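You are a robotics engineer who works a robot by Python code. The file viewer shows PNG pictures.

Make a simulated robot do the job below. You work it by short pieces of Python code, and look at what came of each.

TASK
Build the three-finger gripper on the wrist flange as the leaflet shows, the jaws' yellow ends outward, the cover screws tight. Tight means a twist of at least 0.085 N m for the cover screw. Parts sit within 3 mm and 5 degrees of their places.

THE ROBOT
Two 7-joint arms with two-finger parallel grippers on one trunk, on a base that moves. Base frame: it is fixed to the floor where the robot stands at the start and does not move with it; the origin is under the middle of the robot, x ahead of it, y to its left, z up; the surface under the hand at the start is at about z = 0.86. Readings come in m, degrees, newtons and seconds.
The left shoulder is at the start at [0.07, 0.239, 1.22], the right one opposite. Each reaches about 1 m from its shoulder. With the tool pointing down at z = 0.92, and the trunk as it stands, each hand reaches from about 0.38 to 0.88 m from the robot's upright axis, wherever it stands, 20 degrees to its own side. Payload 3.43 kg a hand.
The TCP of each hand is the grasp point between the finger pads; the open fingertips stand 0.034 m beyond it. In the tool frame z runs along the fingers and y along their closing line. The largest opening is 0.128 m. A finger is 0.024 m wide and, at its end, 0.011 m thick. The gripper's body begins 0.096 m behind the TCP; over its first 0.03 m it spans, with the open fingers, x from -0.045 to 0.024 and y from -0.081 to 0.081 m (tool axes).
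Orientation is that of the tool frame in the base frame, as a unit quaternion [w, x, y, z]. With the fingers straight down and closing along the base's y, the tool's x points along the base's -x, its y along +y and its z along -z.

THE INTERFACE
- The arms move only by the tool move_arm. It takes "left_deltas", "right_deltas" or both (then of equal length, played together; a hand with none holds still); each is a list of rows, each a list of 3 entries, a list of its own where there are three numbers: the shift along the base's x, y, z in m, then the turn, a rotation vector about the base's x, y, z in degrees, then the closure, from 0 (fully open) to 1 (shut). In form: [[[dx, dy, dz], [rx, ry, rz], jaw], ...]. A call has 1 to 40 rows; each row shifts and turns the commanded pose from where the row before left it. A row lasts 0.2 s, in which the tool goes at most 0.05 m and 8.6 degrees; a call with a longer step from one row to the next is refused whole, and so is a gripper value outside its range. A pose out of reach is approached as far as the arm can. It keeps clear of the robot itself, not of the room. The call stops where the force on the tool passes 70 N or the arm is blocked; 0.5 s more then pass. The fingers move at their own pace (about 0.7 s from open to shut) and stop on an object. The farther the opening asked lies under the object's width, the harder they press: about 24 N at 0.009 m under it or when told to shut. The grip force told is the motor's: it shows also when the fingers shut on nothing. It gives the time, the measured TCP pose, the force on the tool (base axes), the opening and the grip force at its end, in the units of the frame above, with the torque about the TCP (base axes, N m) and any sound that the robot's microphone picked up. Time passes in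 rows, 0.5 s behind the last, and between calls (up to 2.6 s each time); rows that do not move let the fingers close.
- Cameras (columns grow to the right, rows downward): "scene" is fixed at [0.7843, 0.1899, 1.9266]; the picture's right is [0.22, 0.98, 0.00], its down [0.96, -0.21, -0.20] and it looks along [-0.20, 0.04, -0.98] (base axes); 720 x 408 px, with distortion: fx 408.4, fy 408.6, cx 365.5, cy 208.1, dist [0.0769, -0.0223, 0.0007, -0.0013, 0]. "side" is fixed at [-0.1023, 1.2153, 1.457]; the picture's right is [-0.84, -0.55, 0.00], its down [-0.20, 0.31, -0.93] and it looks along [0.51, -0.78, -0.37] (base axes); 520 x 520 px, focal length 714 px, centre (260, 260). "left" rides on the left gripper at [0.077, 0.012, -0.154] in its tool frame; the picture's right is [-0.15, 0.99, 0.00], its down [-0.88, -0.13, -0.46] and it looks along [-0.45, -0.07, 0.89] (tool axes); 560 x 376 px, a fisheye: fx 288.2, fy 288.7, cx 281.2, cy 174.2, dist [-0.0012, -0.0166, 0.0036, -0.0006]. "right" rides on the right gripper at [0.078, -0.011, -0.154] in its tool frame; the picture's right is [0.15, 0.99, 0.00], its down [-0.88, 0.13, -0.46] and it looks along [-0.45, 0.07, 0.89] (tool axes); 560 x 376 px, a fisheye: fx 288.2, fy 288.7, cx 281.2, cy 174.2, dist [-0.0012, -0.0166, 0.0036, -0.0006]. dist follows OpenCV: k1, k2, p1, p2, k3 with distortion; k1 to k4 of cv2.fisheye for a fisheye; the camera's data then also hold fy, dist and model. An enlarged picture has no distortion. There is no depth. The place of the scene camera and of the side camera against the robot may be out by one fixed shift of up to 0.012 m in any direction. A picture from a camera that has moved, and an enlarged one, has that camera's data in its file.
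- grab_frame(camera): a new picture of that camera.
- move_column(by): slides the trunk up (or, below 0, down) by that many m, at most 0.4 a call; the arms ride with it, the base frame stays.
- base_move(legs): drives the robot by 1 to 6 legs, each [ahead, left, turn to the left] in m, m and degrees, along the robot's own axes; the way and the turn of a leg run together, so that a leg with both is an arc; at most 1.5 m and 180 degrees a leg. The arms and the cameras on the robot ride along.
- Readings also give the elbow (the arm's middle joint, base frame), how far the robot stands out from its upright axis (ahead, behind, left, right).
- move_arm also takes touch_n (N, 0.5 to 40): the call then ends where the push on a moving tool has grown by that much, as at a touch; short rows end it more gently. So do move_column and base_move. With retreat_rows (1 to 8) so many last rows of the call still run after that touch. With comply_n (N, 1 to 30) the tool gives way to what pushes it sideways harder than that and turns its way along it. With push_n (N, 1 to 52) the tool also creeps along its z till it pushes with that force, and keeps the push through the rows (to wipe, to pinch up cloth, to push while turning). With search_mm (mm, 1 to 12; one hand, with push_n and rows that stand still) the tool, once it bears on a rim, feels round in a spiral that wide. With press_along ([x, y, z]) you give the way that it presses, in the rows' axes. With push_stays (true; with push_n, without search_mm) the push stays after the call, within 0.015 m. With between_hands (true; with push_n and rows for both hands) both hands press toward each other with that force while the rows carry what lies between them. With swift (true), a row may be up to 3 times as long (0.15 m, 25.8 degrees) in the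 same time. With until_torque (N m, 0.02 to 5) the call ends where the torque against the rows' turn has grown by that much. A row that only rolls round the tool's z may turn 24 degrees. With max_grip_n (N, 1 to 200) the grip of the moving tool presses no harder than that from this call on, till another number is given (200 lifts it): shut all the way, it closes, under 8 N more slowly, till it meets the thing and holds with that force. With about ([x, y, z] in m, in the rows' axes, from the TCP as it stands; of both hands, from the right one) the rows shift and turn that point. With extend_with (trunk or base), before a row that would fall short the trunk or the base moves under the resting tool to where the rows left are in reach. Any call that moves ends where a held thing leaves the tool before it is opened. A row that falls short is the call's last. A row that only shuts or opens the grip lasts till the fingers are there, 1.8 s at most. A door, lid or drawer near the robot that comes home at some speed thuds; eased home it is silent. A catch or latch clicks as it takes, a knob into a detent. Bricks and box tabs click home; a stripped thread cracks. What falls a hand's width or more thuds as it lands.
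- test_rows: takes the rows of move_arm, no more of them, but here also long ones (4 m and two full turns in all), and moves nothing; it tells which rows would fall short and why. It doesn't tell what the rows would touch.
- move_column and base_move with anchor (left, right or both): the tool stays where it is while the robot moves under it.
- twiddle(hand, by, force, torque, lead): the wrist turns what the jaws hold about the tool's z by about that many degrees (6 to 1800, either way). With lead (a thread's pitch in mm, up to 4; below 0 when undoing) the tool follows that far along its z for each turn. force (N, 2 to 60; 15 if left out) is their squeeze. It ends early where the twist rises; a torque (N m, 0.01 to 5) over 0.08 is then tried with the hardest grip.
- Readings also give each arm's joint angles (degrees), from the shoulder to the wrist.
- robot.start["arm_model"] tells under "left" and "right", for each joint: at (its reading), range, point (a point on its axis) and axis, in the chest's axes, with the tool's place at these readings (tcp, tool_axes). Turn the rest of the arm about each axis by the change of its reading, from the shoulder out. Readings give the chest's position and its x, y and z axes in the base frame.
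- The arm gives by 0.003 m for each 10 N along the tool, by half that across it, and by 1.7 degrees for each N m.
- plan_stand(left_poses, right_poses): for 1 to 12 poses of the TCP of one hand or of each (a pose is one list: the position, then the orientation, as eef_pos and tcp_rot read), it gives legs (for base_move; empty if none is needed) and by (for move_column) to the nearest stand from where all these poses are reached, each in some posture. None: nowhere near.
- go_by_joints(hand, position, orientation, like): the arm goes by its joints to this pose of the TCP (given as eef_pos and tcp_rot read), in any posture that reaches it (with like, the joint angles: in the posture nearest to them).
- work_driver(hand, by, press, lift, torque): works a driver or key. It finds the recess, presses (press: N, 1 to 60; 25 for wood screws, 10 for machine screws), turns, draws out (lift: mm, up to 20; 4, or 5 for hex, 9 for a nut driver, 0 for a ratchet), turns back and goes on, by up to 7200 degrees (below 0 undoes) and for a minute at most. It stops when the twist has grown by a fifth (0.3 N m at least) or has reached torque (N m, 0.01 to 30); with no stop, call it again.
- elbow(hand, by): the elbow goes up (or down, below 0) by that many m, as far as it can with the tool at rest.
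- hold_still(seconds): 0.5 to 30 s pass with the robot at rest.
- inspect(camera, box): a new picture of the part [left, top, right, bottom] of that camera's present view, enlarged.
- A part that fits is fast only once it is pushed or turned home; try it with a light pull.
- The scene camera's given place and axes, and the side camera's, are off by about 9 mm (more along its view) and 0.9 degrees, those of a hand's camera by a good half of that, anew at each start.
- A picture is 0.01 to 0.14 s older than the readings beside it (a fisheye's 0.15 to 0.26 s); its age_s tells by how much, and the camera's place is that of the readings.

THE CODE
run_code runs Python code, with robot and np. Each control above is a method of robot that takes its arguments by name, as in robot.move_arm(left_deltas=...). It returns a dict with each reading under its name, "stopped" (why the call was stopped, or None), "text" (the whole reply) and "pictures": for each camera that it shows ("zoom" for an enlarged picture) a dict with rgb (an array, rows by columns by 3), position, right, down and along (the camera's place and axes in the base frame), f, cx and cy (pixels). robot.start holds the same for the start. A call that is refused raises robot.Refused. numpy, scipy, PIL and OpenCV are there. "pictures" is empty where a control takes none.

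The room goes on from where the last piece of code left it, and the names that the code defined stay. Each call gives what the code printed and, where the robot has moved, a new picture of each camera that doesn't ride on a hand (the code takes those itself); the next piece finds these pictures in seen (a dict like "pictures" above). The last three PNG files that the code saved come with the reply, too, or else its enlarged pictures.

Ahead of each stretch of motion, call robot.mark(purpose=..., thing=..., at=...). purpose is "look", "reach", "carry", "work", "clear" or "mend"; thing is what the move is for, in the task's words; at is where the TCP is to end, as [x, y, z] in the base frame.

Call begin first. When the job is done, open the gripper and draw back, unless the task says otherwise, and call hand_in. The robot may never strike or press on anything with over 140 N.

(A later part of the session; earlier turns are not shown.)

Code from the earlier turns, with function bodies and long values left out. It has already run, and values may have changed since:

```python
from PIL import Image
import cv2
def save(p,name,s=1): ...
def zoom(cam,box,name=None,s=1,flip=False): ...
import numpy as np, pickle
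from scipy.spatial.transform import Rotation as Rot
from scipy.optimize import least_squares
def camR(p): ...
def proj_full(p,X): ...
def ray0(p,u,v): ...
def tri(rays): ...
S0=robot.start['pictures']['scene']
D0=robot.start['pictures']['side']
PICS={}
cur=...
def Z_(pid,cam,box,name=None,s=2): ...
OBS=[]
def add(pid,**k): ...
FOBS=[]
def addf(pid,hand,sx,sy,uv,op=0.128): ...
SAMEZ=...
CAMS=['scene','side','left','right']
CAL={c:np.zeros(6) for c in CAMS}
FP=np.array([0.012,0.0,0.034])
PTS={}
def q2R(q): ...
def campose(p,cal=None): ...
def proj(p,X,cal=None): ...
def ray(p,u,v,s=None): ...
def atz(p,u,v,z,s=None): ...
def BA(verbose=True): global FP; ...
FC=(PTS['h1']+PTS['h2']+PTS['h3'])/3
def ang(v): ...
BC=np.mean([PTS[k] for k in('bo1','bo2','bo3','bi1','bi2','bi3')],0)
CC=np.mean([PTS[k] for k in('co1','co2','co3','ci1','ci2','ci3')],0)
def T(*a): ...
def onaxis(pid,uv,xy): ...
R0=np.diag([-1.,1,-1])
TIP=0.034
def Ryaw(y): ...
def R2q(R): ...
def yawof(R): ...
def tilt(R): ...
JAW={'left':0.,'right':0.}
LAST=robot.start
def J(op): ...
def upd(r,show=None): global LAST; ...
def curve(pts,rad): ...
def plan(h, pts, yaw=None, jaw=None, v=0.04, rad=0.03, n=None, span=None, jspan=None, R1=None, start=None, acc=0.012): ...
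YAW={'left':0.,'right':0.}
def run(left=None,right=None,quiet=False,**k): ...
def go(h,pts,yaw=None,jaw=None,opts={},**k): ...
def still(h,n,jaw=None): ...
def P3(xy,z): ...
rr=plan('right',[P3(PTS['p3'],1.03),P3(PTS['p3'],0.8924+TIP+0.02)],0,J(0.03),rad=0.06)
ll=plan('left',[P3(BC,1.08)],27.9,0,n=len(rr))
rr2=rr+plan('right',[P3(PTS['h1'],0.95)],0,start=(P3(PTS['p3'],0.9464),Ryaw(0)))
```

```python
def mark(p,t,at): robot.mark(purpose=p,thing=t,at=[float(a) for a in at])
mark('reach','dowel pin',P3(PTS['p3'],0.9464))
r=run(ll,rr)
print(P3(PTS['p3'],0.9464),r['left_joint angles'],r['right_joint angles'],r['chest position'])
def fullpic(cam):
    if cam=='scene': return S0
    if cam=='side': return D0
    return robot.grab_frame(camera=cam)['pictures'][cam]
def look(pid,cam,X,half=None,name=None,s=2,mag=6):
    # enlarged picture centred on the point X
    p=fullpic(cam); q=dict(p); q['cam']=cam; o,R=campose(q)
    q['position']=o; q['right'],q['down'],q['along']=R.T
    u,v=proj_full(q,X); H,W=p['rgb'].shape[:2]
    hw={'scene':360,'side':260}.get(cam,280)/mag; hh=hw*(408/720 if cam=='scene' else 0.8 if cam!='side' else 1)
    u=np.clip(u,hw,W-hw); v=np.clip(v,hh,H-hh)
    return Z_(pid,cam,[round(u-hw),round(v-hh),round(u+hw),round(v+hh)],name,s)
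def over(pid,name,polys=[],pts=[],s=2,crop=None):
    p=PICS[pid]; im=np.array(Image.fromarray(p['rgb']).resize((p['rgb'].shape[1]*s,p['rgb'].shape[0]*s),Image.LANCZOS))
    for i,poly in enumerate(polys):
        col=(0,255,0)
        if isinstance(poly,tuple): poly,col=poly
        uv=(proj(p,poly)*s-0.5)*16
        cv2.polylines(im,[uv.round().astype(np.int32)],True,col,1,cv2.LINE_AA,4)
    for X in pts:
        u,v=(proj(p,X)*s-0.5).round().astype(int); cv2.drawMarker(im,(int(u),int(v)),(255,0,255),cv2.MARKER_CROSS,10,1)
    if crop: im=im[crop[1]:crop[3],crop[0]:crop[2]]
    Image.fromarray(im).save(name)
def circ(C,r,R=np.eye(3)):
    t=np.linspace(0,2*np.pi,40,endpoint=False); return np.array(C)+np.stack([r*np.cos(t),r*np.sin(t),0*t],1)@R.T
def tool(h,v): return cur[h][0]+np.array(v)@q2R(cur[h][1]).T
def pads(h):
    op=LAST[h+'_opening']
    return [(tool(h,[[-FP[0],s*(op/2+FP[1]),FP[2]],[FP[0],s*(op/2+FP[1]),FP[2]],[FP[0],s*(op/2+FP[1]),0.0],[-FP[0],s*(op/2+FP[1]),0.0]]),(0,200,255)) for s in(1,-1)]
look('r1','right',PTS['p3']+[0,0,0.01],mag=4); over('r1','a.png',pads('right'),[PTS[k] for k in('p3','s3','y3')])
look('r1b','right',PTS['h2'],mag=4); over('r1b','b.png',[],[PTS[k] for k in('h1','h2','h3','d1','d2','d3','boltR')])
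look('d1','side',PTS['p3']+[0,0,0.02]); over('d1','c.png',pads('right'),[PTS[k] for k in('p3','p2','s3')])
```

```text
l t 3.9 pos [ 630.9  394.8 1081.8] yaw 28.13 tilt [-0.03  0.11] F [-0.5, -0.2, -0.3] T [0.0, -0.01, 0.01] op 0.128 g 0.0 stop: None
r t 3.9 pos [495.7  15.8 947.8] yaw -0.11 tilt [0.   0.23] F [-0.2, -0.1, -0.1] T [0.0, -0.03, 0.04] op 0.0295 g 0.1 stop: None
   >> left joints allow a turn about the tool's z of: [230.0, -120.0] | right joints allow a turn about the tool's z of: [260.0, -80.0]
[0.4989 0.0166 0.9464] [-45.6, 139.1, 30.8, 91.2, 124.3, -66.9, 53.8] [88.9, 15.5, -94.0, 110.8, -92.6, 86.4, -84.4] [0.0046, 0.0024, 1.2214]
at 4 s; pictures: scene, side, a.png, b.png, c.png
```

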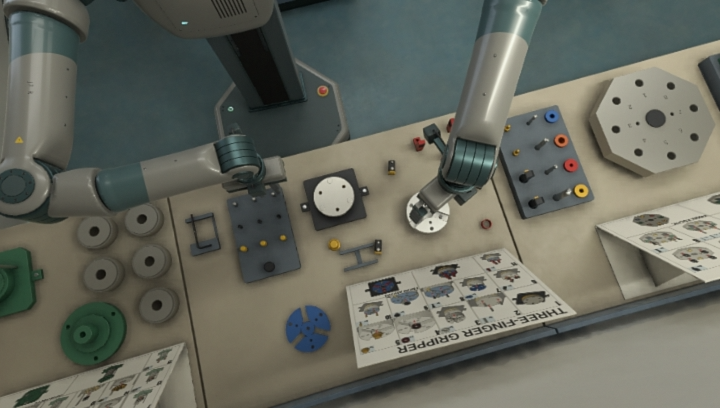

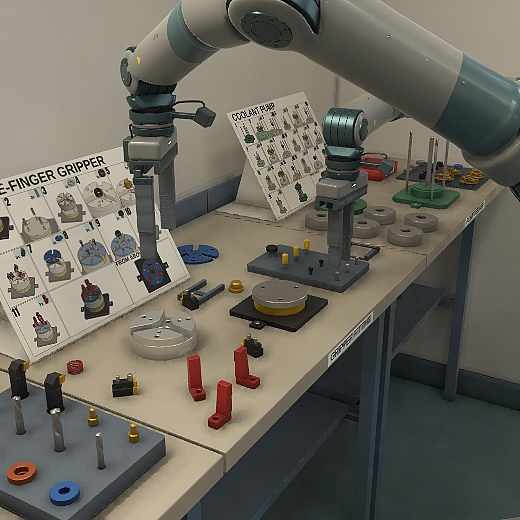

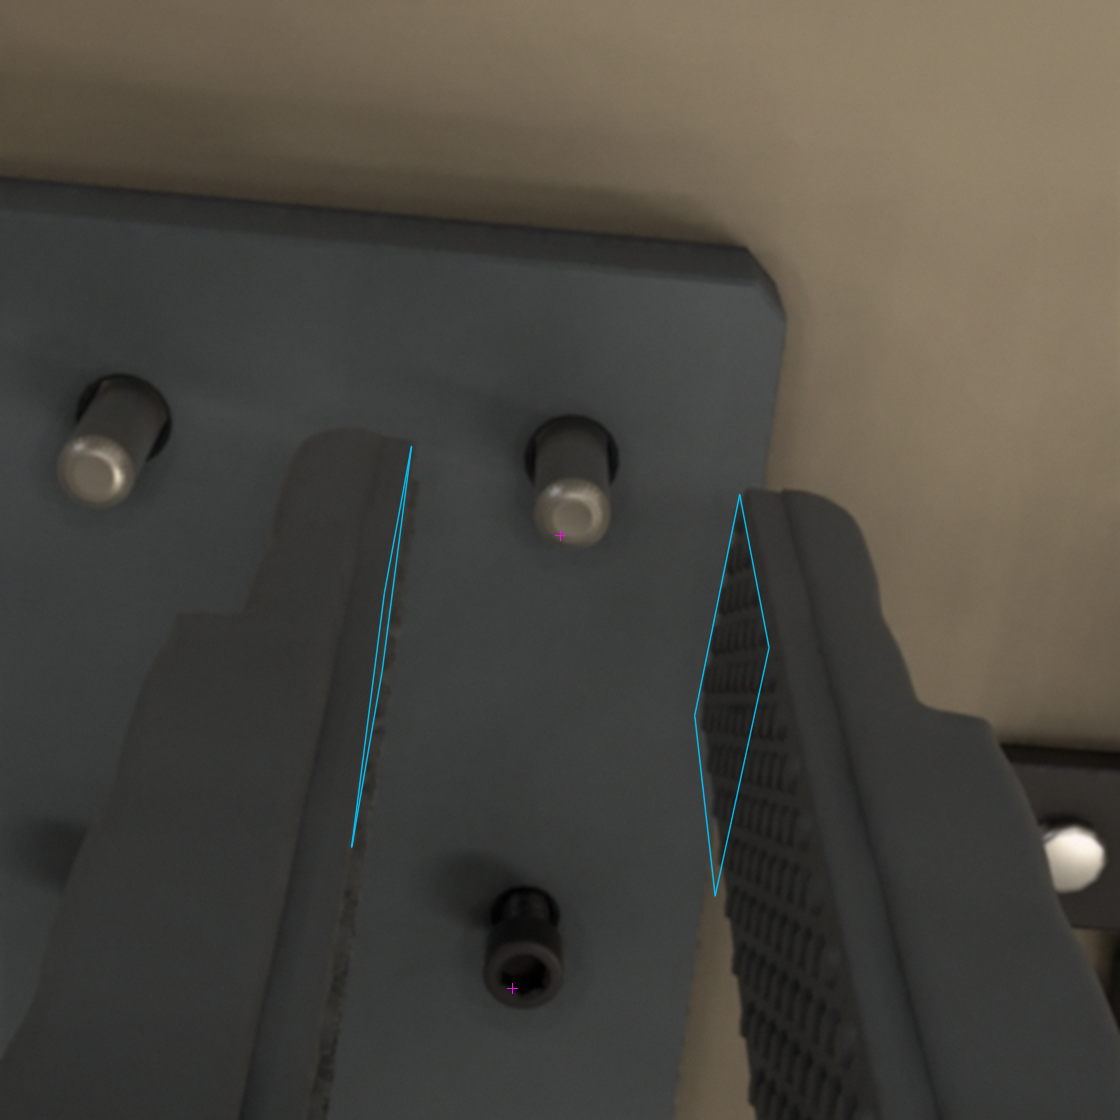

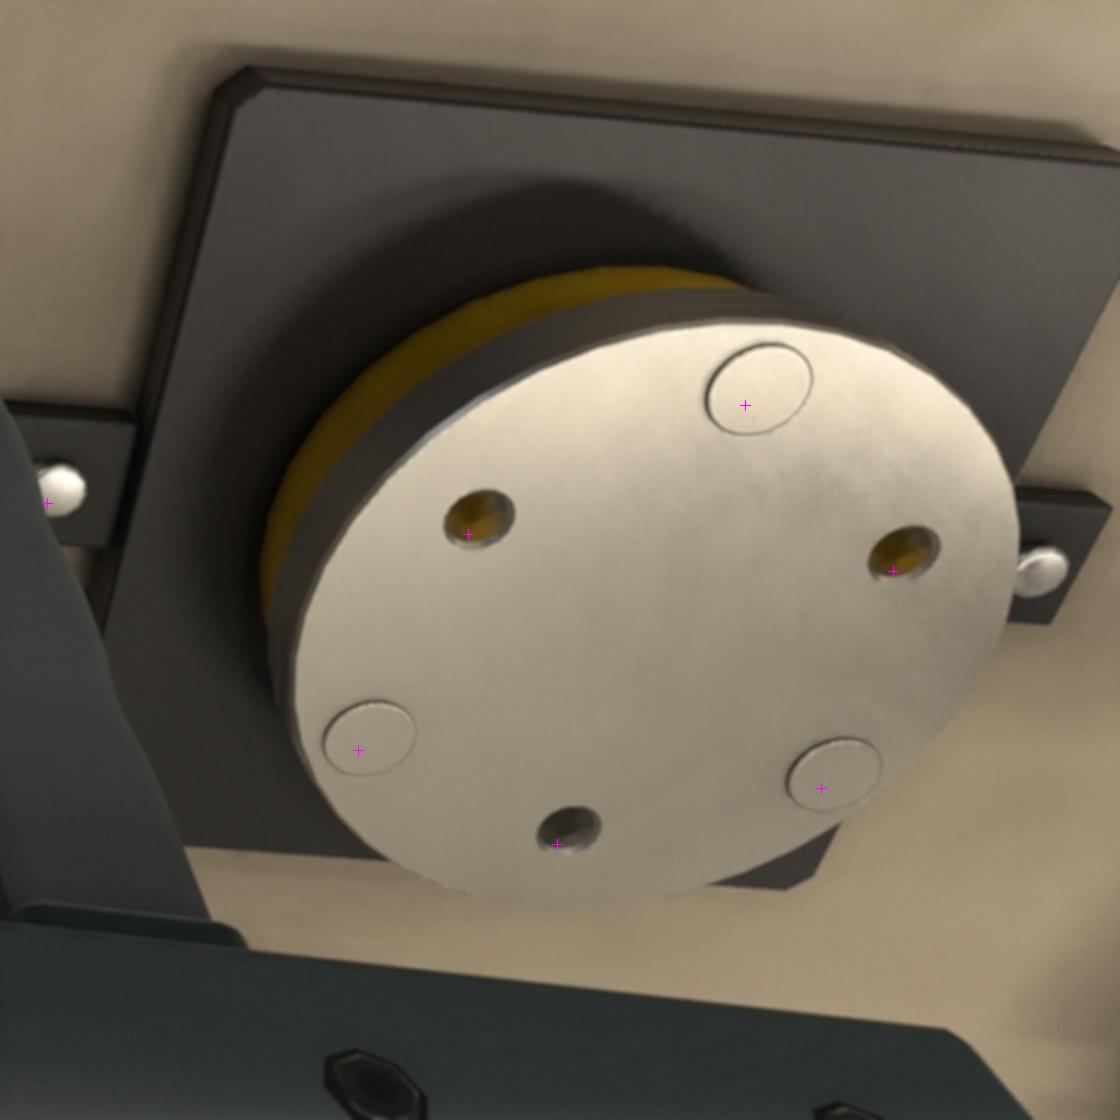

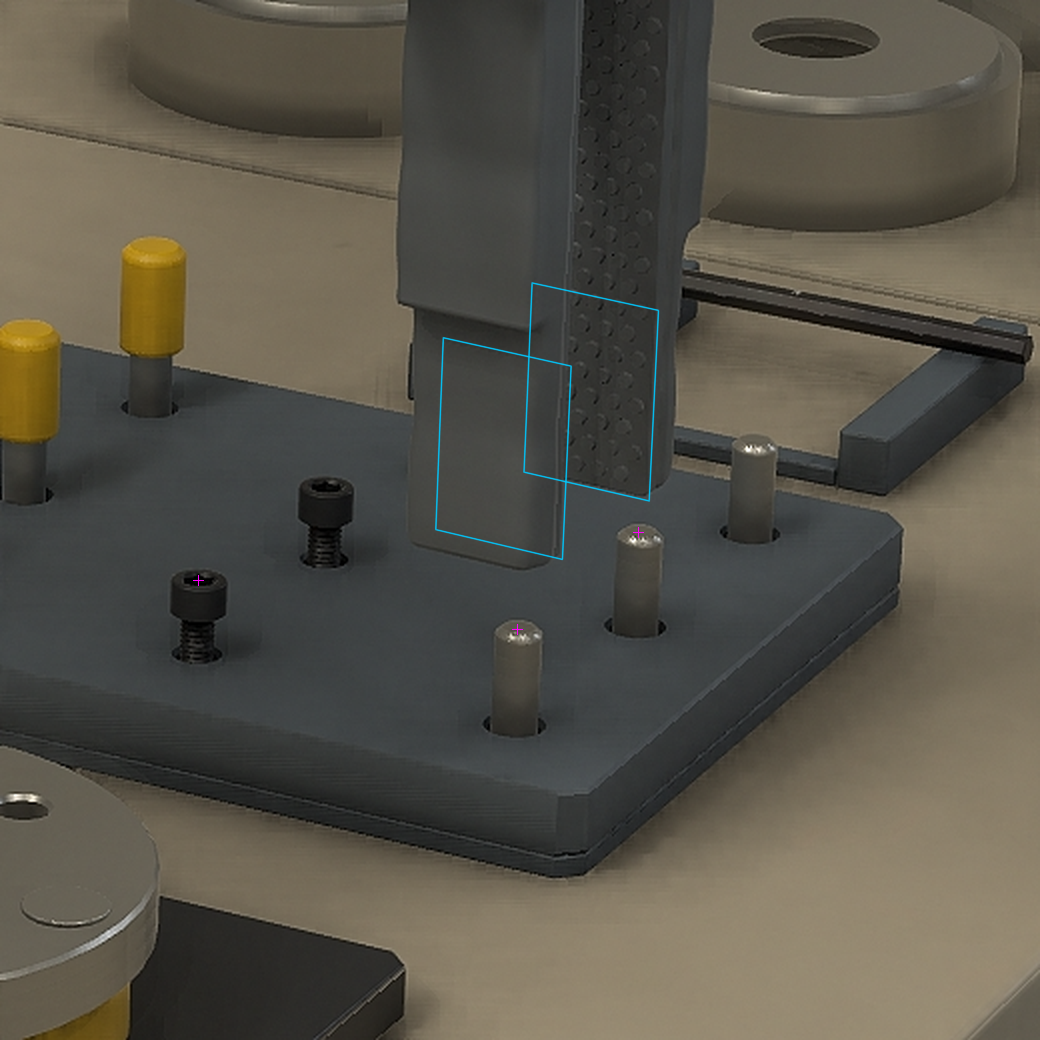

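```python
from scipy import ndimage as ndi, sparse
ST={}; STN=[0]
for k,p in PICS.items(): p['st']=1 if k in('r1','r1b','d1') else 0
STN[0]=1
_Z_old=Z_
def Z_(pid,cam,box,name=None,s=2):
    z=_Z_old(pid,cam,box,name,s); z['st']=STN[0]; return z
def sterr(st,h): return ST.get((st,h),np.zeros(6))
def campose(p,cal=None,e=None):
    cal=CAL[p['cam']] if cal is None else cal
    if '_R' not in p: p['_R']=camR(p)
    R=p['_R']; o=np.array(p['position'])+R@cal[:3]; R=R@Rot.from_rotvec(cal[3:]).as_matrix()
    if p['cam'] in('left','right') and 'tcp' in p:
        e=sterr(p['st'],p['cam']) if e is None else e
        P=p['tcp'][p['cam']][0]; E=Rot.from_rotvec(e[3:]).as_matrix(); o=P+e[:3]+E@(o-P); R=E@R
    return o,R
def proj(p,X,cal=None,e=None):
    o,R=campose(p,cal,e); c=(np.array(X)-o)@R
    return np.stack([p['f']*c[...,0]/c[...,2]+p['cx'],p['f']*c[...,1]/c[...,2]+p['cy']],-1)
def truepose(h,p=None,e=None):
    P,q=cur[h] if p is None else p['tcp'][h]; e=sterr(STN[0] if p is None else p['st'],h) if e is None else e
    return P+e[:3],Rot.from_rotvec(e[3:]).as_matrix()@q2R(q)
def tool(h,v):
    P,R=truepose(h); return P+np.array(v)@R.T
def grads(p):
    if '_g' not in p:
        g=np.sqrt(p['rgb'].astype(float)+4)
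        p['_g']=[(ndi.gaussian_filter(g[...,c],1.0,order=(0,1)),ndi.gaussian_filter(g[...,c],1.0,order=(1,0))) for c in range(3)]
    return p['_g']
def escore(p,uv,nr):
    G=grads(p); c=[uv[...,1]-0.5,uv[...,0]-0.5]
    s=sum((ndi.map_coordinates(gx,c,order=1)*nr[...,0]+ndi.map_coordinates(gy,c,order=1)*nr[...,1])**2 for gx,gy in G)
    return s**0.25
def findc(pid,C,r,w=14,arc=None):
    p=PICS[pid]; t=np.linspace(0,2*np.pi,72,endpoint=False) if arc is None else np.radians(np.linspace(arc[0],arc[1],60))
    f=lambda t: proj(p,np.array(C)+np.stack([r*np.cos(t),r*np.sin(t),0*t],1))
    uv=f(t); tg=f(t+0.01)-f(t-0.01); nr=np.stack([tg[:,1],-tg[:,0]],1); nr/=np.linalg.norm(nr,axis=1)[:,None]
    b=np.zeros(2)
    for W,st in((w,1.),(1.,0.2)):
        a=np.arange(-W,W+1e-6,st); D=np.stack(np.meshgrid(a,a),-1).reshape(-1,2)+b
        sc=escore(p,uv[None]+D[:,None],nr[None]).mean(1); b=D[sc.argmax()]
    return proj(p,np.array(C))+b,b,sc.max()
RAD={'h':0.005,'d':0.007}
for k in('h1','h2','h3','d1','d2','d3'):
    rs=np.arange(0.004,0.0056,0.0001) if k[0]=='h' else np.arange(0.0062,0.0076,0.0001)
    o=[findc('r1b',PTS[k],r) for r in rs]; i=np.argmax([x[2] for x in o]); print(k,rs[i].round(4),o[i][0]*2,o[i][1],round(o[i][2],2))
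def BA(verbose=True,show=None):
    global FP
    names=sorted({n for _,n,_ in OBS}); idx={n:i for i,n in enumerate(names)}
    sts=sorted({(PICS[pid]['st'],PICS[pid]['cam']) for pid,_,_ in OBS if PICS[pid]['cam'] in('left','right')}|{(PICS[f[0]]['st'],f[1]) for f in FOBS}); si={s:i for i,s in enumerate(sts)}
    X0=[PTS[n] if n in PTS else tri([ray(pid,*uv,s=1) for pid,m,uv in OBS if m==n])[0] for n in names]
    x0=np.concatenate([CAL[c] for c in CAMS]+[FP]+[sterr(*s) for s in sts]+X0); o=27+6*len(sts)
    byp={}
    for pid,n,uv in OBS: byp.setdefault(pid,[]).append((idx[n],uv))
    byp={k:(np.array([a for a,b in v]),np.array([b for a,b in v])) for k,v in byp.items()}
    def res(x,det=False):
        cal={c:x[6*i:6*i+6] for i,c in enumerate(CAMS)}; fp=x[24:27]; E=x[27:o].reshape(-1,6); X=x[o:].reshape(-1,3)
        ee=lambda p: E[si[(p['st'],p['cam'])]] if p['cam'] in('left','right') else None
        r=[];D={}
        for pid,(ii,uv) in byp.items():
            p=PICS[pid]; e=proj(p,X[ii],cal[p['cam']],ee(p))-uv; D[pid]=(ii,e); r.append(e.ravel()/(0.6 if p['cam'] in('left','right') else 0.4))
        F=[]
        for pid,h,sx,sy,op,uv in FOBS:
            p=PICS[pid]; P,R=truepose(h,p,E[si[(p['st'],h)]]); W=P+R@np.array([sx*fp[0],sy*(op/2+fp[1]),fp[2]])
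            e=proj(p,W,cal[p['cam']],ee(p))-uv; F.append(e); r.append(e/(1.5 if p['cam'] in('left','right') else 1.2))
        for c in CAMS:
            k=1 if c in('scene','side') else 0.55
            r.append(cal[c][:3]/(0.009*k)); r.append(cal[c][3:]/np.radians(0.7*k))
        r.append((fp-np.array([0.012,0,0.034]))/np.array([0.0005,0.0007,0.0002]))
        r.append((E[:,:3]/0.001).ravel()); r.append((E[:,3:]/np.radians(0.2)).ravel())
        for g in SAMEZ:
            z=X[[idx[n] for n in g if n in idx],2]; r.append((z-z.mean())/0.0001)
        r.append([(np.linalg.norm(X[idx[a]]-X[idx[b]])-d)/0.0002 for a,b,d in DIST])
        if det: return D,F
        return np.concatenate(r)
    s=least_squares(res,x0,x_scale=0.001,loss='soft_l1',f_scale=2,max_nfev=15); x=s.x
    for i,c in enumerate(CAMS): CAL[c]=x[6*i:6*i+6].copy()
    FP=x[24:27].copy()
    for k in sts: ST[k]=x[27+6*si[k]:33+6*si[k]].copy()
    for n in names: PTS[n]=x[o+3*idx[n]:o+3+3*idx[n]].copy()
    D,F=res(x,True)
    if verbose:
        for c in CAMS: print(c,(CAL[c][:3]*1000).round(1),np.degrees(CAL[c][3:]).round(2))
        print('FP',FP*1000,'h1',PTS['h1']*1000)
        for k in sts: print(k,(ST[k][:3]*1000).round(2),np.degrees(ST[k][3:]).round(2))
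        print({pid:round(float(np.sqrt((e**2).mean())),2) for pid,(ii,e) in D.items() if np.sqrt((e**2).mean())>0.45})
        print([(f[0],e.round(1).tolist()) for f,e in zip(FOBS,F) if np.abs(e).max()>1.2])
DIST=[('p1','p3',0.1),('s1','s3',0.1),('y1','y3',0.1),('p1','y1',0.12),('p3','y3',0.12)]
add('r1',p3=(572,517),p2=(94,473),s3=(524,975))
for k in('h1','h2','h3','d1','d2','d3'): OBS.append(('r1b',k,findc('r1b',PTS[k],RAD[k[0]])[0]))
addf('r1','right',1,-1,(412,444),0.0295);addf('r1','right',1,1,(744,491),0.0295)
addf('d1','right',1,-1,(646,497),0.0295);addf('d1','right',1,1,(557,556),0.0295)
look('l1','left',PTS['h1'],mag=4);look('l1b','left',PTS['bs1'],mag=4,name='b.png')
over('l1','a.png',pads('left'),[PTS[k] for k in('h1','h2','h3','d1','d2','d3')])
BA()
```

```text
h1 0.0042 [900.8911 551.6978] [  3.8 -10. ] 1.31
h2 0.0049 [479.803  520.0059] [ 5.6 -7.4] 1.48
h3 0.0042 [567.0928 827.3376] [ 5.  -8.4] 1.24
d1 0.0065 [758.9118 390.2798] [ 6.6 -7.8] 1.2
d2 0.0065 [834.3014 774.4786] [ 6.4 -7. ] 0.83
d3 0.0065 [369.8416 738.5052] [ 5.6 -5.8] 0.84
scene [ 9.1 -5.4  4. ] [-0.74 -0.08 -0.18]
side [ 4.3  3.9 11.5] [-0.23 -0.26 -0.29]
left [-2.3  2.4 -6. ] [-0.04  0.19  0.16]
right [-1.7 -0.8 -9.1] [ 0.45  0.15 -0.27]
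FP [11.7909  0.7931 34.0134] h1 [520.3226 199.4697 898.9967]
(0, 'left') [-0.28 -0.26  0.04] [-0.07 -0.05  0.07]
(0, 'right') [-0.86  0.6  -0.5 ] [ 0.07 -0.06 -0.04]
(1, 'right') [ 1.34 -0.32  0.59] [ 0.07  0.19 -0.21]
{'l_fl': 0.6, 'r_rack': 0.59, 'r1b': 0.64}
[('l_fl', [0.1, -3.7]), ('l_fing', [1.3, 0.6]), ('d_lf', [-0.6, -1.9]), ('s_lf', [-0.2, 1.4]), ('s_lf', [0.1, -1.6]), ('s_lf', [-0.7, 1.8]), ('r_fl', [0.5, -3.0]), ('r1', [-2.0, -0.3]), ('d1', [-2.2, -0.3]), ('d1', [-1.3, -0.8])]
at 4 s; pictures: b.png, a.png
```

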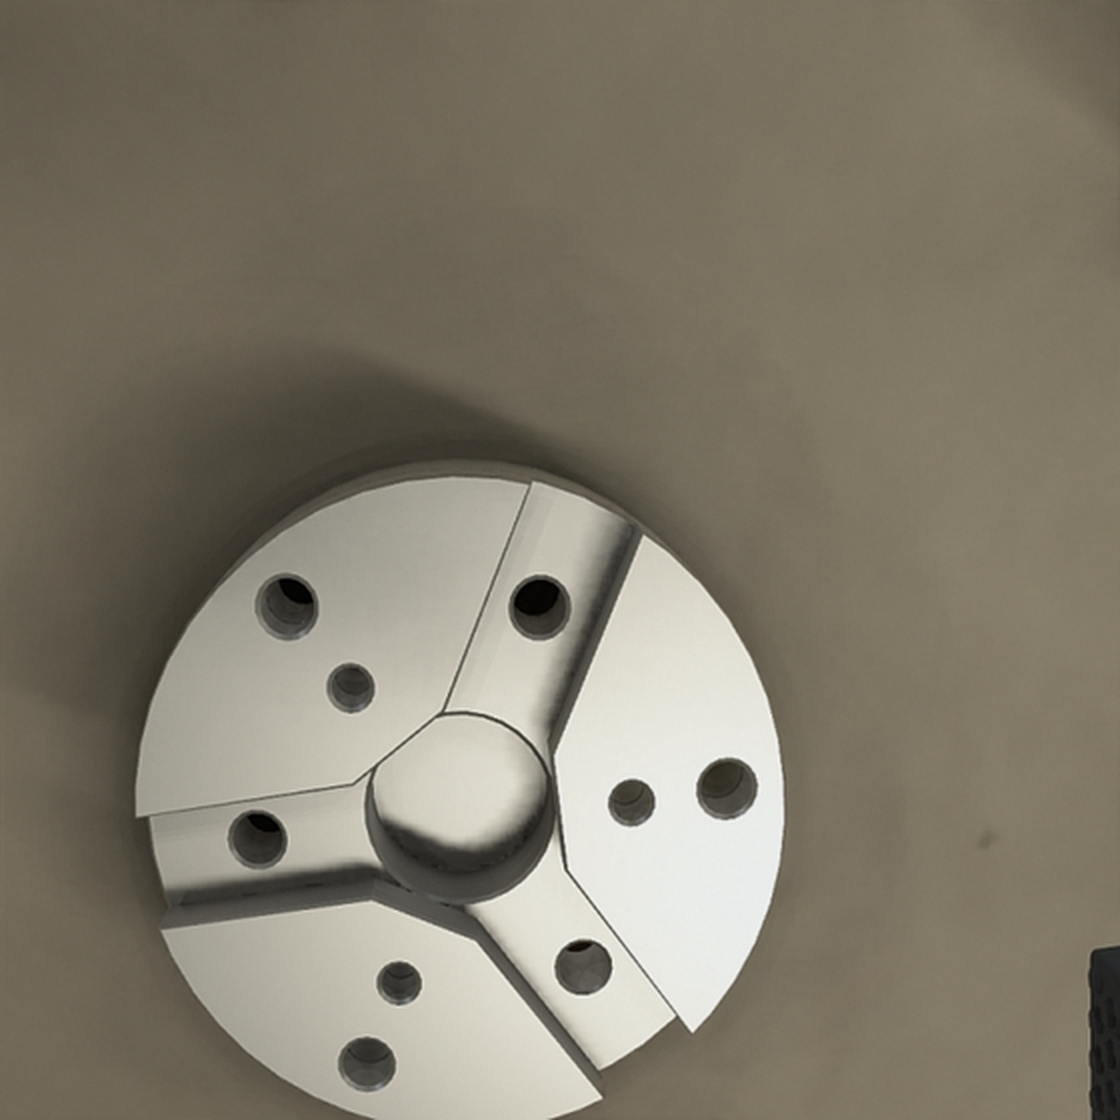

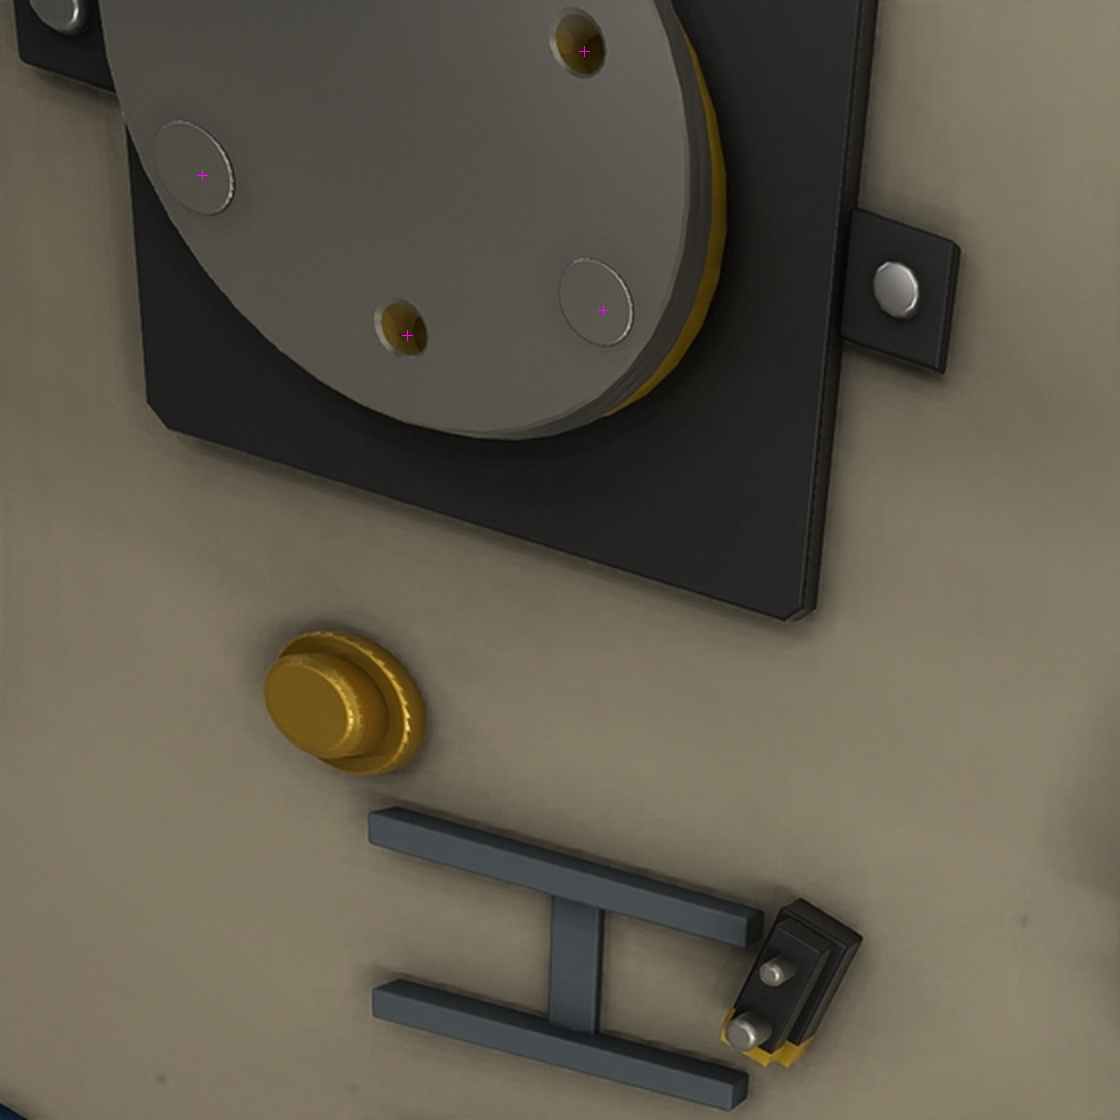

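```python
OBS[:]=[o for o in OBS if o[0]!='r1b']
RAD={'h':0.00485,'d':0.0065,'bo':0.0049,'bs':0.0049,'bi':0.0037}
def auto(pid,names,w=14,pr=True):
    p=PICS[pid]; H,W=p['rgb'].shape[:2]; out=[]
    for k in names:
        r=RAD[k.rstrip('0123456789')]; uv=proj(p,PTS[k])
        if not(15<uv[0]<W-15 and 15<uv[1]<H-15): continue
        c,b,s=findc(pid,PTS[k],r,w); OBS.append((pid,k,c)); out.append((k,b.round(1).tolist(),round(s,2)))
    if pr: print(pid,out)
auto('r1b',['h1','h2','h3','d1','d2','d3']);auto('l1',['h1','h3','d2','d3']);auto('l1b',['bo1','bo2','bo3','bi1','bi2','bi3','bs1','bs2','bs3'])
add('l1',boltL=(894,289),jCb=(741,1034),jCs=(770,973),pist=(309,705))
BA()
def target(h,P,yaw=None):
    # wanted true TCP place -> place in the readings' terms
    return np.array(P)-sterr(STN[0],h)[:3]
LOG=[]
_run=run
def run(left=None,right=None,quiet=False,**k):
    r=_run(left,right,quiet,**k); old=STN[0]; STN[0]+=1
    for h in('left','right'):
        if (old,h) in ST: ST[(STN[0],h)]=ST[(old,h)].copy()
    return r
print(PTS['p3'],truepose('right')[0],tool('right',[0,0,TIP]))
```

```text
r1b [('h1', [-0.4, -0.8], np.float64(1.24)), ('h2', [-0.0, -0.0], np.float64(1.48)), ('h3', [-0.2, -0.4], np.float64(1.16)), ('d1', [1.0, 0.8], np.float64(1.2)), ('d2', [-0.8, 0.2], np.float64(0.83)), ('d3', [-0.4, 0.2], np.float64(0.84))]
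l1 [('h1', [-1.6, -2.4], np.float64(0.99)), ('h3', [-1.2, -2.0], np.float64(0.97)), ('d2', [-1.0, -1.6], np.float64(0.74)), ('d3', [-0.8, -1.4], np.float64(0.73))]
l1b [('bo1', [-2.4, -0.0], np.float64(1.44)), ('bo2', [-1.6, 0.4], np.float64(1.83)), ('bo3', [-2.0, -0.2], np.float64(1.58)), ('bi1', [-1.8, -0.6], np.float64(1.57)), ('bi2', [-2.0, -0.4], np.float64(1.83)), ('bi3', [-2.0, -0.2], np.float64(1.72)), ('bs1', [-1.4, 0.8], np.float64(1.74)), ('bs2', [-2.0, 0.6], np.float64(1.61)), ('bs3', [-1.8, 0.2], np.float64(1.87))]
scene [ 8.6 -5.6  4. ] [-0.76 -0.07 -0.13]
side [ 3.5  4.1 11.9] [-0.21 -0.22 -0.26]
left [-2.3  2.3 -6. ] [-0.04  0.18  0.14]
right [-1.6 -1.4 -9. ] [ 0.32  0.14 -0.26]
FP [11.799   0.7664 34.013 ] h1 [520.3338 199.2326 899.1246]
(0, 'left') [-0.19 -0.4   0.1 ] [-0.06 -0.08  0.01]
(0, 'right') [-1.06  0.43 -0.36] [ 0.06  0.03 -0.06]
(1, 'left') [ 0.12  0.51 -0.17] [-0.03  0.01  0.09]
(1, 'right') [ 1.21 -0.55  0.58] [ 0.1   0.06 -0.17]
{'l_fl': 0.6, 'r_rack': 0.6}
[('l_fl', [0.0, -3.6]), ('l_fing', [1.2, 0.7]), ('d_lf', [-0.6, -1.9]), ('s_lf', [-0.2, 1.4]), ('s_lf', [0.1, -1.6]), ('s_lf', [-0.6, 1.7]), ('r_fl', [0.7, -2.9]), ('r1', [-2.2, -0.1]), ('d1', [-2.3, 0.1])]
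[0.4982 0.017  0.8932] [0.4969 0.0153 0.9484] [0.4967 0.0153 0.9144]
at 4 s; pictures: none, as the robot has not moved
```

```python
g=PTS['p3']+[0,0,TIP-0.011]
mark('reach','dowel pin',g)
rows=plan('right',[target('right',g)],0,J(0.02),v=0.02)+still('right',1,1.0)
print(target('right',g)*1000)
r=run(right=rows)
look('r2','right',tool('right',[0,0,0.03]),mag=6); over('r2','a.png',pads('right')+[circ(PTS['p3'],0.004)],[PTS[k] for k in('p3','s3')],crop=(200,200,920,920))
look('d2','side',PTS['p3']); over('d2','b.png',pads('right'),[PTS[k] for k in('p3','p2','s3')],crop=(200,200,840,840))
```

```text
[497.0198  17.5097 915.6606]
r t 5.6 pos [497.6  17.9 915.8] yaw 0.34 tilt [-0.11 -0.11] F [0.0, 0.0, 2.1] T [-0.02, 0.01, -0.01] op 0.0065 g 24.1 stop: None
   >> right joints allow a turn about the tool's z of: [260.0, -80.0]
at 6 s; pictures: scene, side, a.png, b.png
```

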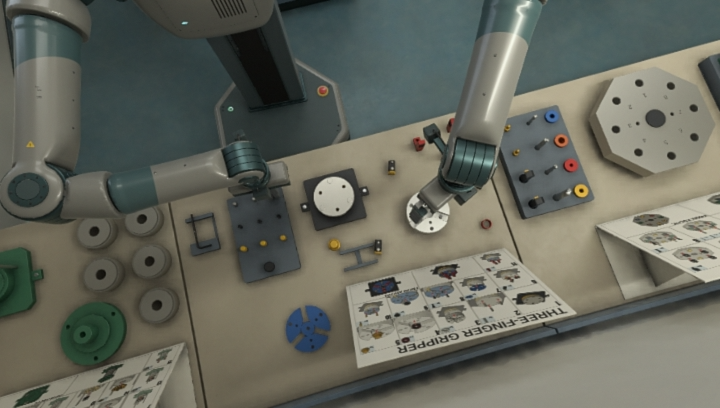

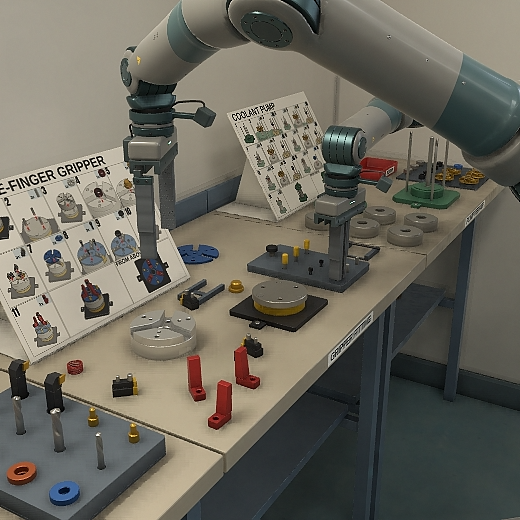

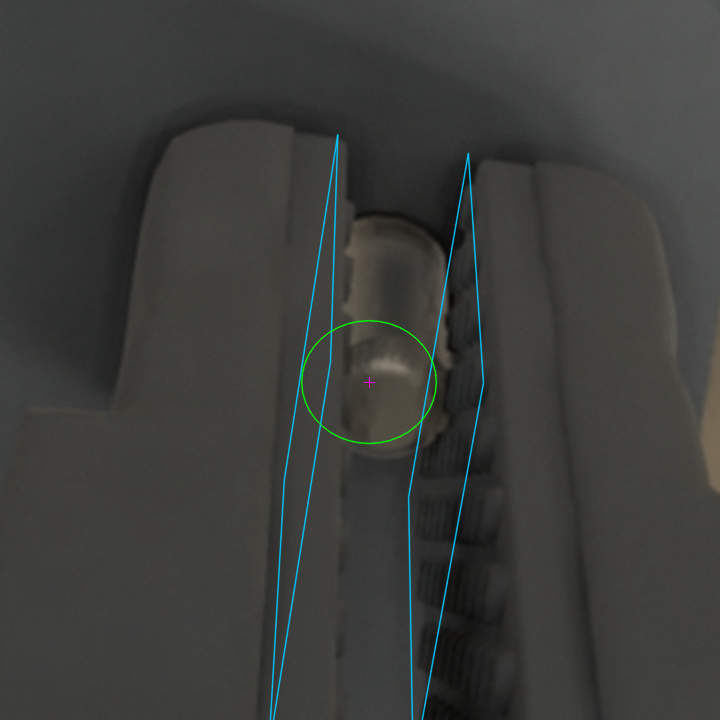

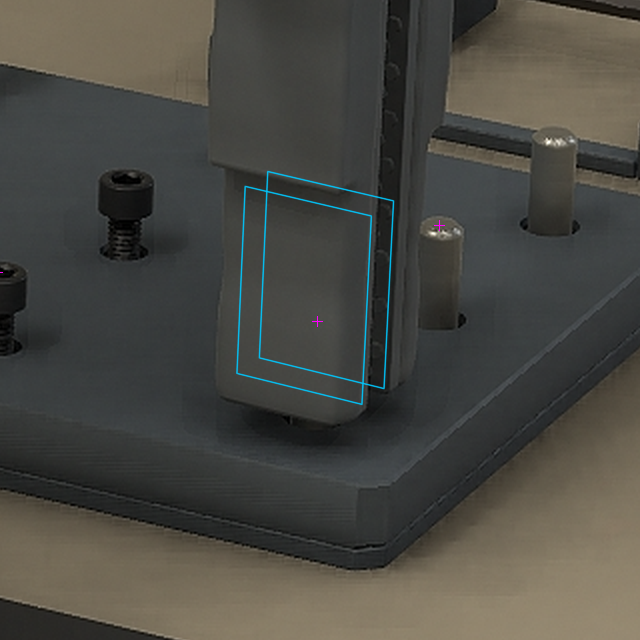

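```python
addf('r2','right',1,-1,(546,341),0.0065);addf('r2','right',1,1,(681,359),0.0065)
VAR={'left':np.array([0.3e-3,np.radians(0.1)])**2,'right':np.array([0.4e-3,np.radians(0.1)])**2}
def setest(h,P,R):
    Pm,q=cur[h]; ST[(STN[0],h)]=np.r_[P-Pm,Rot.from_matrix(R@q2R(q).T).as_rotvec()]
def advance(fn,moves={},show=None):
    est={h:truepose(h) for h in('left','right')}
    r=fn(); upd(r); STN[0]+=1
    for h in('left','right'):
        P,R=est[h]; rows=moves.get(h); Pm,q=cur[h]; Rm=q2R(q)
        if rows=='free' or (rows and r['stopped']):
            VAR[h]=np.array([3e-3,np.radians(0.3)])**2+VAR[h]; P=Pm; 
            R=Rm if rows=='free' or max(np.abs(x[1]).max() for x in rows)>0.5 else R
        elif rows:
            d=0;a=0
            for x in rows: P=P+np.array(x[0]); R=Rot.from_rotvec(np.radians(x[1])).as_matrix()@R; d+=np.linalg.norm(x[0]); a+=np.linalg.norm(x[1])
            VAR[h]=VAR[h]+np.array([0.15e-3+0.004*d,np.radians(0.04+0.3*d+0.002*a)])**2
        if rows:
            K=VAR[h]/(VAR[h]+np.array([0.8e-3,np.radians(0.22)])**2); inn=Pm-P; inr=Rot.from_matrix(Rm@R.T).as_rotvec()
            if np.linalg.norm(inn)>0.004: K[0]=1
            if np.linalg.norm(inr)>np.radians(1.2): K[1]=1
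            P=P+K[0]*inn; R=Rot.from_rotvec(K[1]*inr).as_matrix()@R; VAR[h]=VAR[h]*(1-K)
            y=yawof(R); ye=YAW[h]+(0 if rows=='free' else sum(x[1][2] for x in rows)); YAW[h]=y+360*np.round((ye-y)/360)
            if rows!='free': JAW[h]=rows[-1][2]
        setest(h,P,R)
        if rows: print(h[0],'t',r['time'],'est',(P*1000).round(1),'yaw %.2f'%yawof(R),tilt(R).round(2),'read-pred',(inn*1000).round(1),np.degrees(inr).round(2),'F',r[h+'_wrist_force'],'T',r[h+'_wrist_torque'],'op',r[h+'_opening'],'g',r[h+'_grasp_force'],'stop:',r['stopped'])
    extra=[l for l in r['text'].split('\n') if not any(l.startswith(k) for k in('time','left_','right_','trunk travel','robot x','stands out','chest','left joints','right joints'))]
    if extra: print('   >>',' | '.join(extra))
    return r
def run(left=None,right=None,**k):
    if left and right:
        n=max(len(left),len(right))
        left=left+[[[0,0,0],[0,0,0],left[-1][2]]]*(n-len(left)); right=right+[[[0,0,0],[0,0,0],right[-1][2]]]*(n-len(right))
    kw={}; mv={}
    for h,x in(('left',left),('right',right)):
        if x: kw[h+'_deltas']=x; mv[h]='free' if('push_n' in k or 'comply_n' in k) else x
    r=advance(lambda: robot.move_arm(**kw,**k),mv)
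    for h,x in(('left',left),('right',right)):
        if x: JAW[h]=x[-1][2]
    return r
_plan=plan
def plan(h,pts,yaw=None,jaw=None,start=None,**k): return _plan(h,pts,yaw,jaw,start=truepose(h) if start is None else start,**k)
def loc(h,pr=True):
    # true pose of the hand from this station's observations of known points
    ob=[(PICS[pid],PTS[n],uv,n) for pid,n,uv in OBS if PICS[pid]['st']==STN[0] and PICS[pid]['cam']==h]
    e0=sterr(STN[0],h).copy(); sg=np.r_[[np.sqrt(VAR[h][0])+0.0003]*3,[np.sqrt(VAR[h][1])+0.0005]*3]
    f=lambda e: np.concatenate([(proj(p,X,None,e)-uv)/0.7 for p,X,uv,n in ob]+[(e-e0)/sg])
    s=least_squares(f,e0,x_scale=0.001,loss='soft_l1'); ST[(STN[0],h)]=s.x; VAR[h]=np.array([0.2e-3,np.radians(0.07)])**2
    P,R=truepose(h)
    if pr: print('loc',h,(P*1000).round(2),'yaw %.2f'%yawof(R),tilt(R).round(2),'shift',((s.x-e0)[:3]*1000).round(2),np.degrees((s.x-e0)[3:]).round(2),'res',{o[3]:round(float(np.linalg.norm(x))*0.7,1) for o,x in zip(ob,s.fun[:-6].reshape(-1,2))})
setest('right',g,Ryaw(0.1))
hov=P3(PTS['h1'],PTS['h1'][2]+0.006+0.019+TIP)
mark('carry','dowel pin',hov)
go('right',[P3(g,0.98),P3(hov,0.98),hov],0,rad=0.025)
look('r3','right',tool('right',[0,0,0.05]),mag=3.2); auto('r3',['h1','h2','h3','d1','d2','d3']); loc('right')
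look('r3b','right',tool('right',[0,0,0.045]),mag=6)
pin=lambda h,a,b,r,x=0,y=0:[circ(tool(h,[x,y,a]),r),circ(tool(h,[x,y,b]),r)]
over('r3b','a.png',pads('right')+pin('right',0.023,0.053,0.004)+[(circ(PTS['h1'],0.00485),(255,0,0))],crop=(200,200,920,920))
look('d3','side',PTS['h1']); over('d3','b.png',pin('right',0.023,0.053,0.004)+[(circ(PTS['h1'],0.00485),(255,0,0))],s=3,crop=(480,480,1080,1080))
look('l3','left',PTS['h1'],mag=6); over('l3','c.png',pin('right',0.023,0.053,0.004)+[(circ(PTS['h1'],0.00485),(255,0,0))])
```

```text
r t 8.1 est [521.2 200.8 956.7] yaw 0.11 [-0.04 -0.04] read-pred [ 1.3  2.3 -2. ] [-0.11 -0.11  0.34] F [-0.4, 0.0, -0.4] T [0.03, -0.01, -0.02] op 0.0065 g 23.6 stop: None
r3 [('h1', [-0.6, -2.4], np.float64(0.65)), ('h2', [0.4, -3.2], np.float64(0.82)), ('h3', [2.8, -4.2], np.float64(0.67)), ('d1', [0.8, -4.8], np.float64(0.58)), ('d2', [4.2, -3.4], np.float64(0.59)), ('d3', [-0.0, -3.6], np.float64(0.64))]
loc right [522.27 200.71 956.8 ] yaw 0.06 [-0.04 -0.1 ] shift [ 1.06 -0.09  0.08] [-0.01 -0.06 -0.06] res {'h1': 2.2, 'h2': 0.6, 'h3': 2.1, 'd1': 0.7, 'd2': 3.1, 'd3': 0.7}
at 8 s; pictures: scene, side, a.png, b.png, c.png
```

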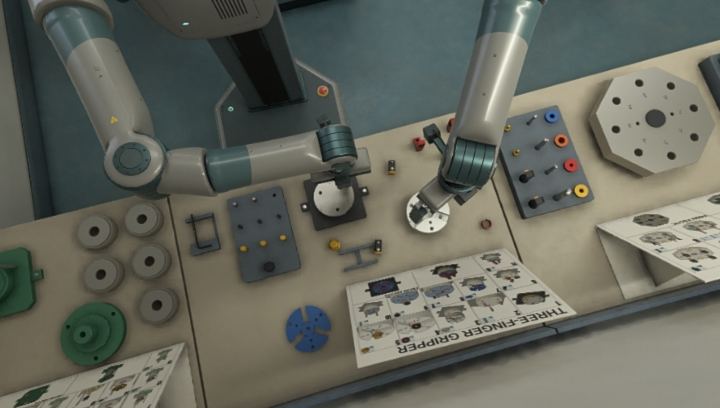

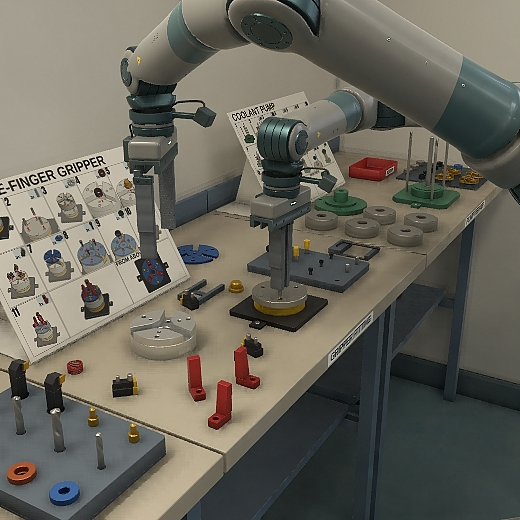

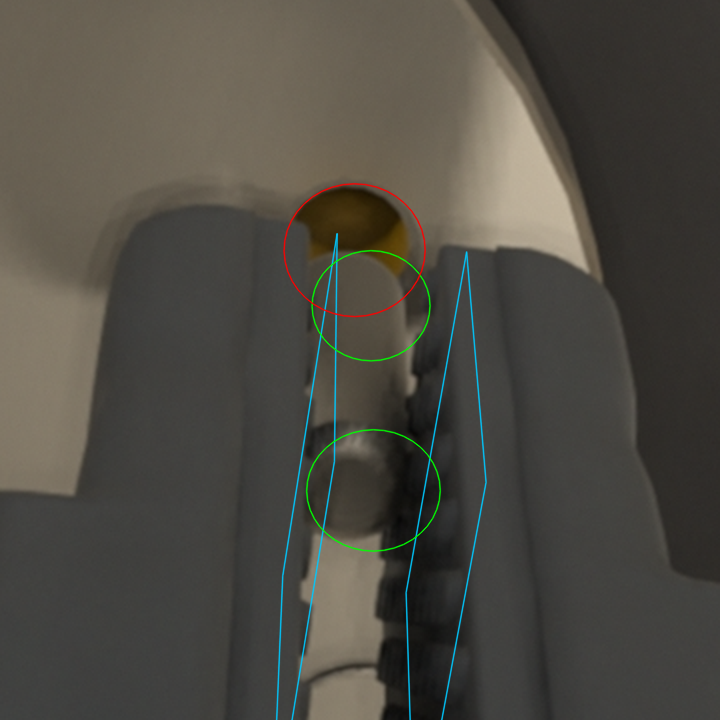

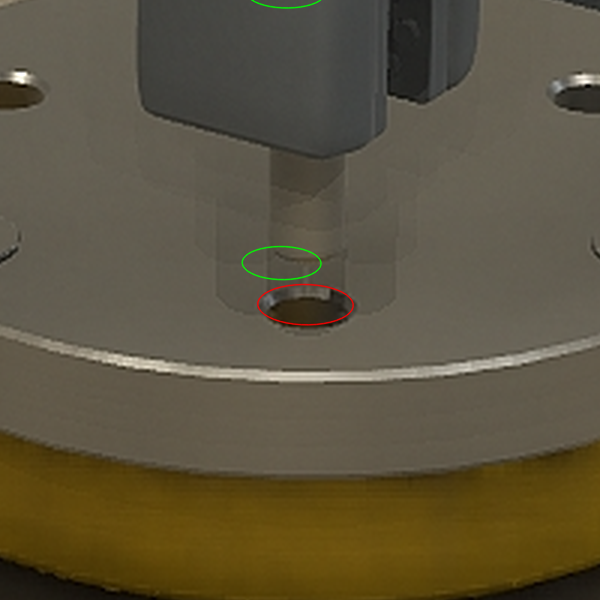

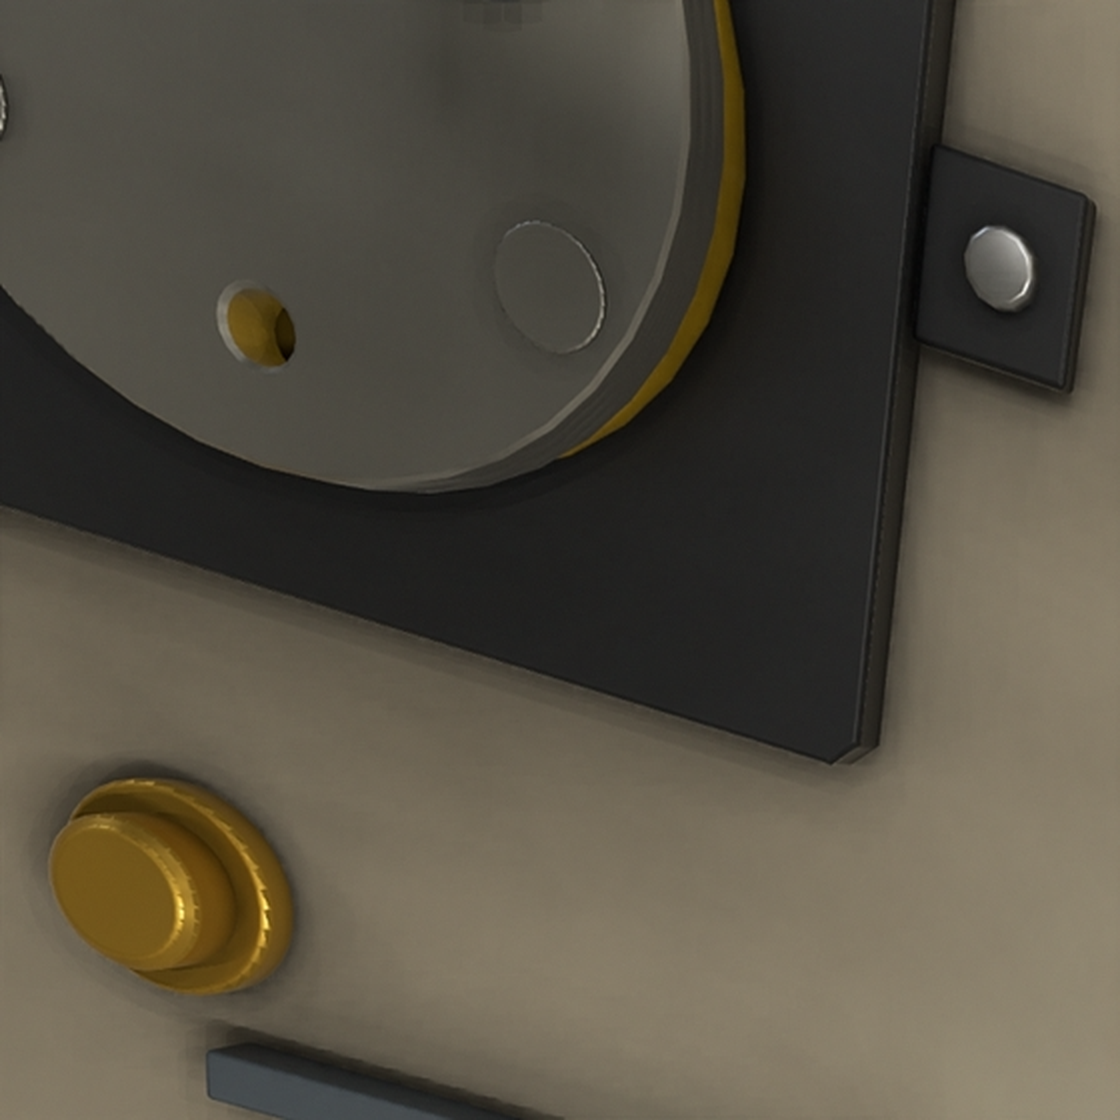

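```python
for k,p in PICS.items():
    if p['cam'] in('left','right'):
        P,q=p['tcp'][p['cam']]; R=q2R(q)
        print(k,p['st'],((p['position']-P)@R*1000).round(2),np.degrees(Rot.from_matrix(R.T@camR(p)).as_rotvec()).round(2),p['age_s'])
r=robot.inspect(camera='right',box=[200,100,300,180]); print({k:v for k,v in r.items() if k!='pictures'}); print(r['pictures']['zoom']['position'],PICS['r3']['position'],cur['right'])
```

```text
l_fl 0 [  76.77   13.56 -153.77] [-19.9  -23.37  96.42] 0.188
r_fl 0 [  77.71  -10.4  -154.04] [-22.32 -19.38  80.  ] 0.188
l_body 0 [  76.77   13.56 -153.77] [-19.9  -23.37  96.42] 0.188
r_rack 0 [  77.71  -10.4  -154.04] [-22.32 -19.38  80.  ] 0.188
r_cov 0 [  77.71  -10.4  -154.04] [-22.32 -19.38  80.  ] 0.188
l_fing 0 [  76.77   13.56 -153.77] [-19.9  -23.37  96.42] 0.188
l_rack 0 [  76.77   13.56 -153.77] [-19.9  -23.37  96.42] 0.188
r_body 0 [  77.71  -10.4  -154.04] [-22.32 -19.38  80.  ] 0.188
r1 1 [  78.5    -9.46 -153.89] [-22.23 -19.48  79.86] 0.192
r1b 1 [  78.5    -9.46 -153.89] [-22.23 -19.48  79.86] 0.192
l1 1 [  77.84   12.84 -153.14] [-20.05 -23.31  96.62] 0.192
l1b 1 [  77.84   12.84 -153.14] [-20.05 -23.31  96.62] 0.192
r2 2 [  77.85   -9.84 -153.84] [-22.4  -19.36  79.99] 0.19
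r3 3 [  78.66  -11.64 -154.33] [-22.28 -19.48  80.04] 0.201
r3b 3 [  78.66  -11.64 -154.33] [-22.28 -19.48  80.04] 0.201
l3 3 [  77.79   12.93 -153.14] [-20.05 -23.3   96.62] 0.201
{'stopped': None, 'text': '5.35 times; it has an f, cx and cy of its own', '5.35 times; it has an f, cx and cy of its own': ''}
[0.4427 0.1897 1.1103] [0.4427 0.1897 1.1103] (array([0.5216, 0.2015, 0.9561]), array([ 0.001, -0.003,  1.   , -0.001]))
at 8 s; pictures: 068_zoom.png
```

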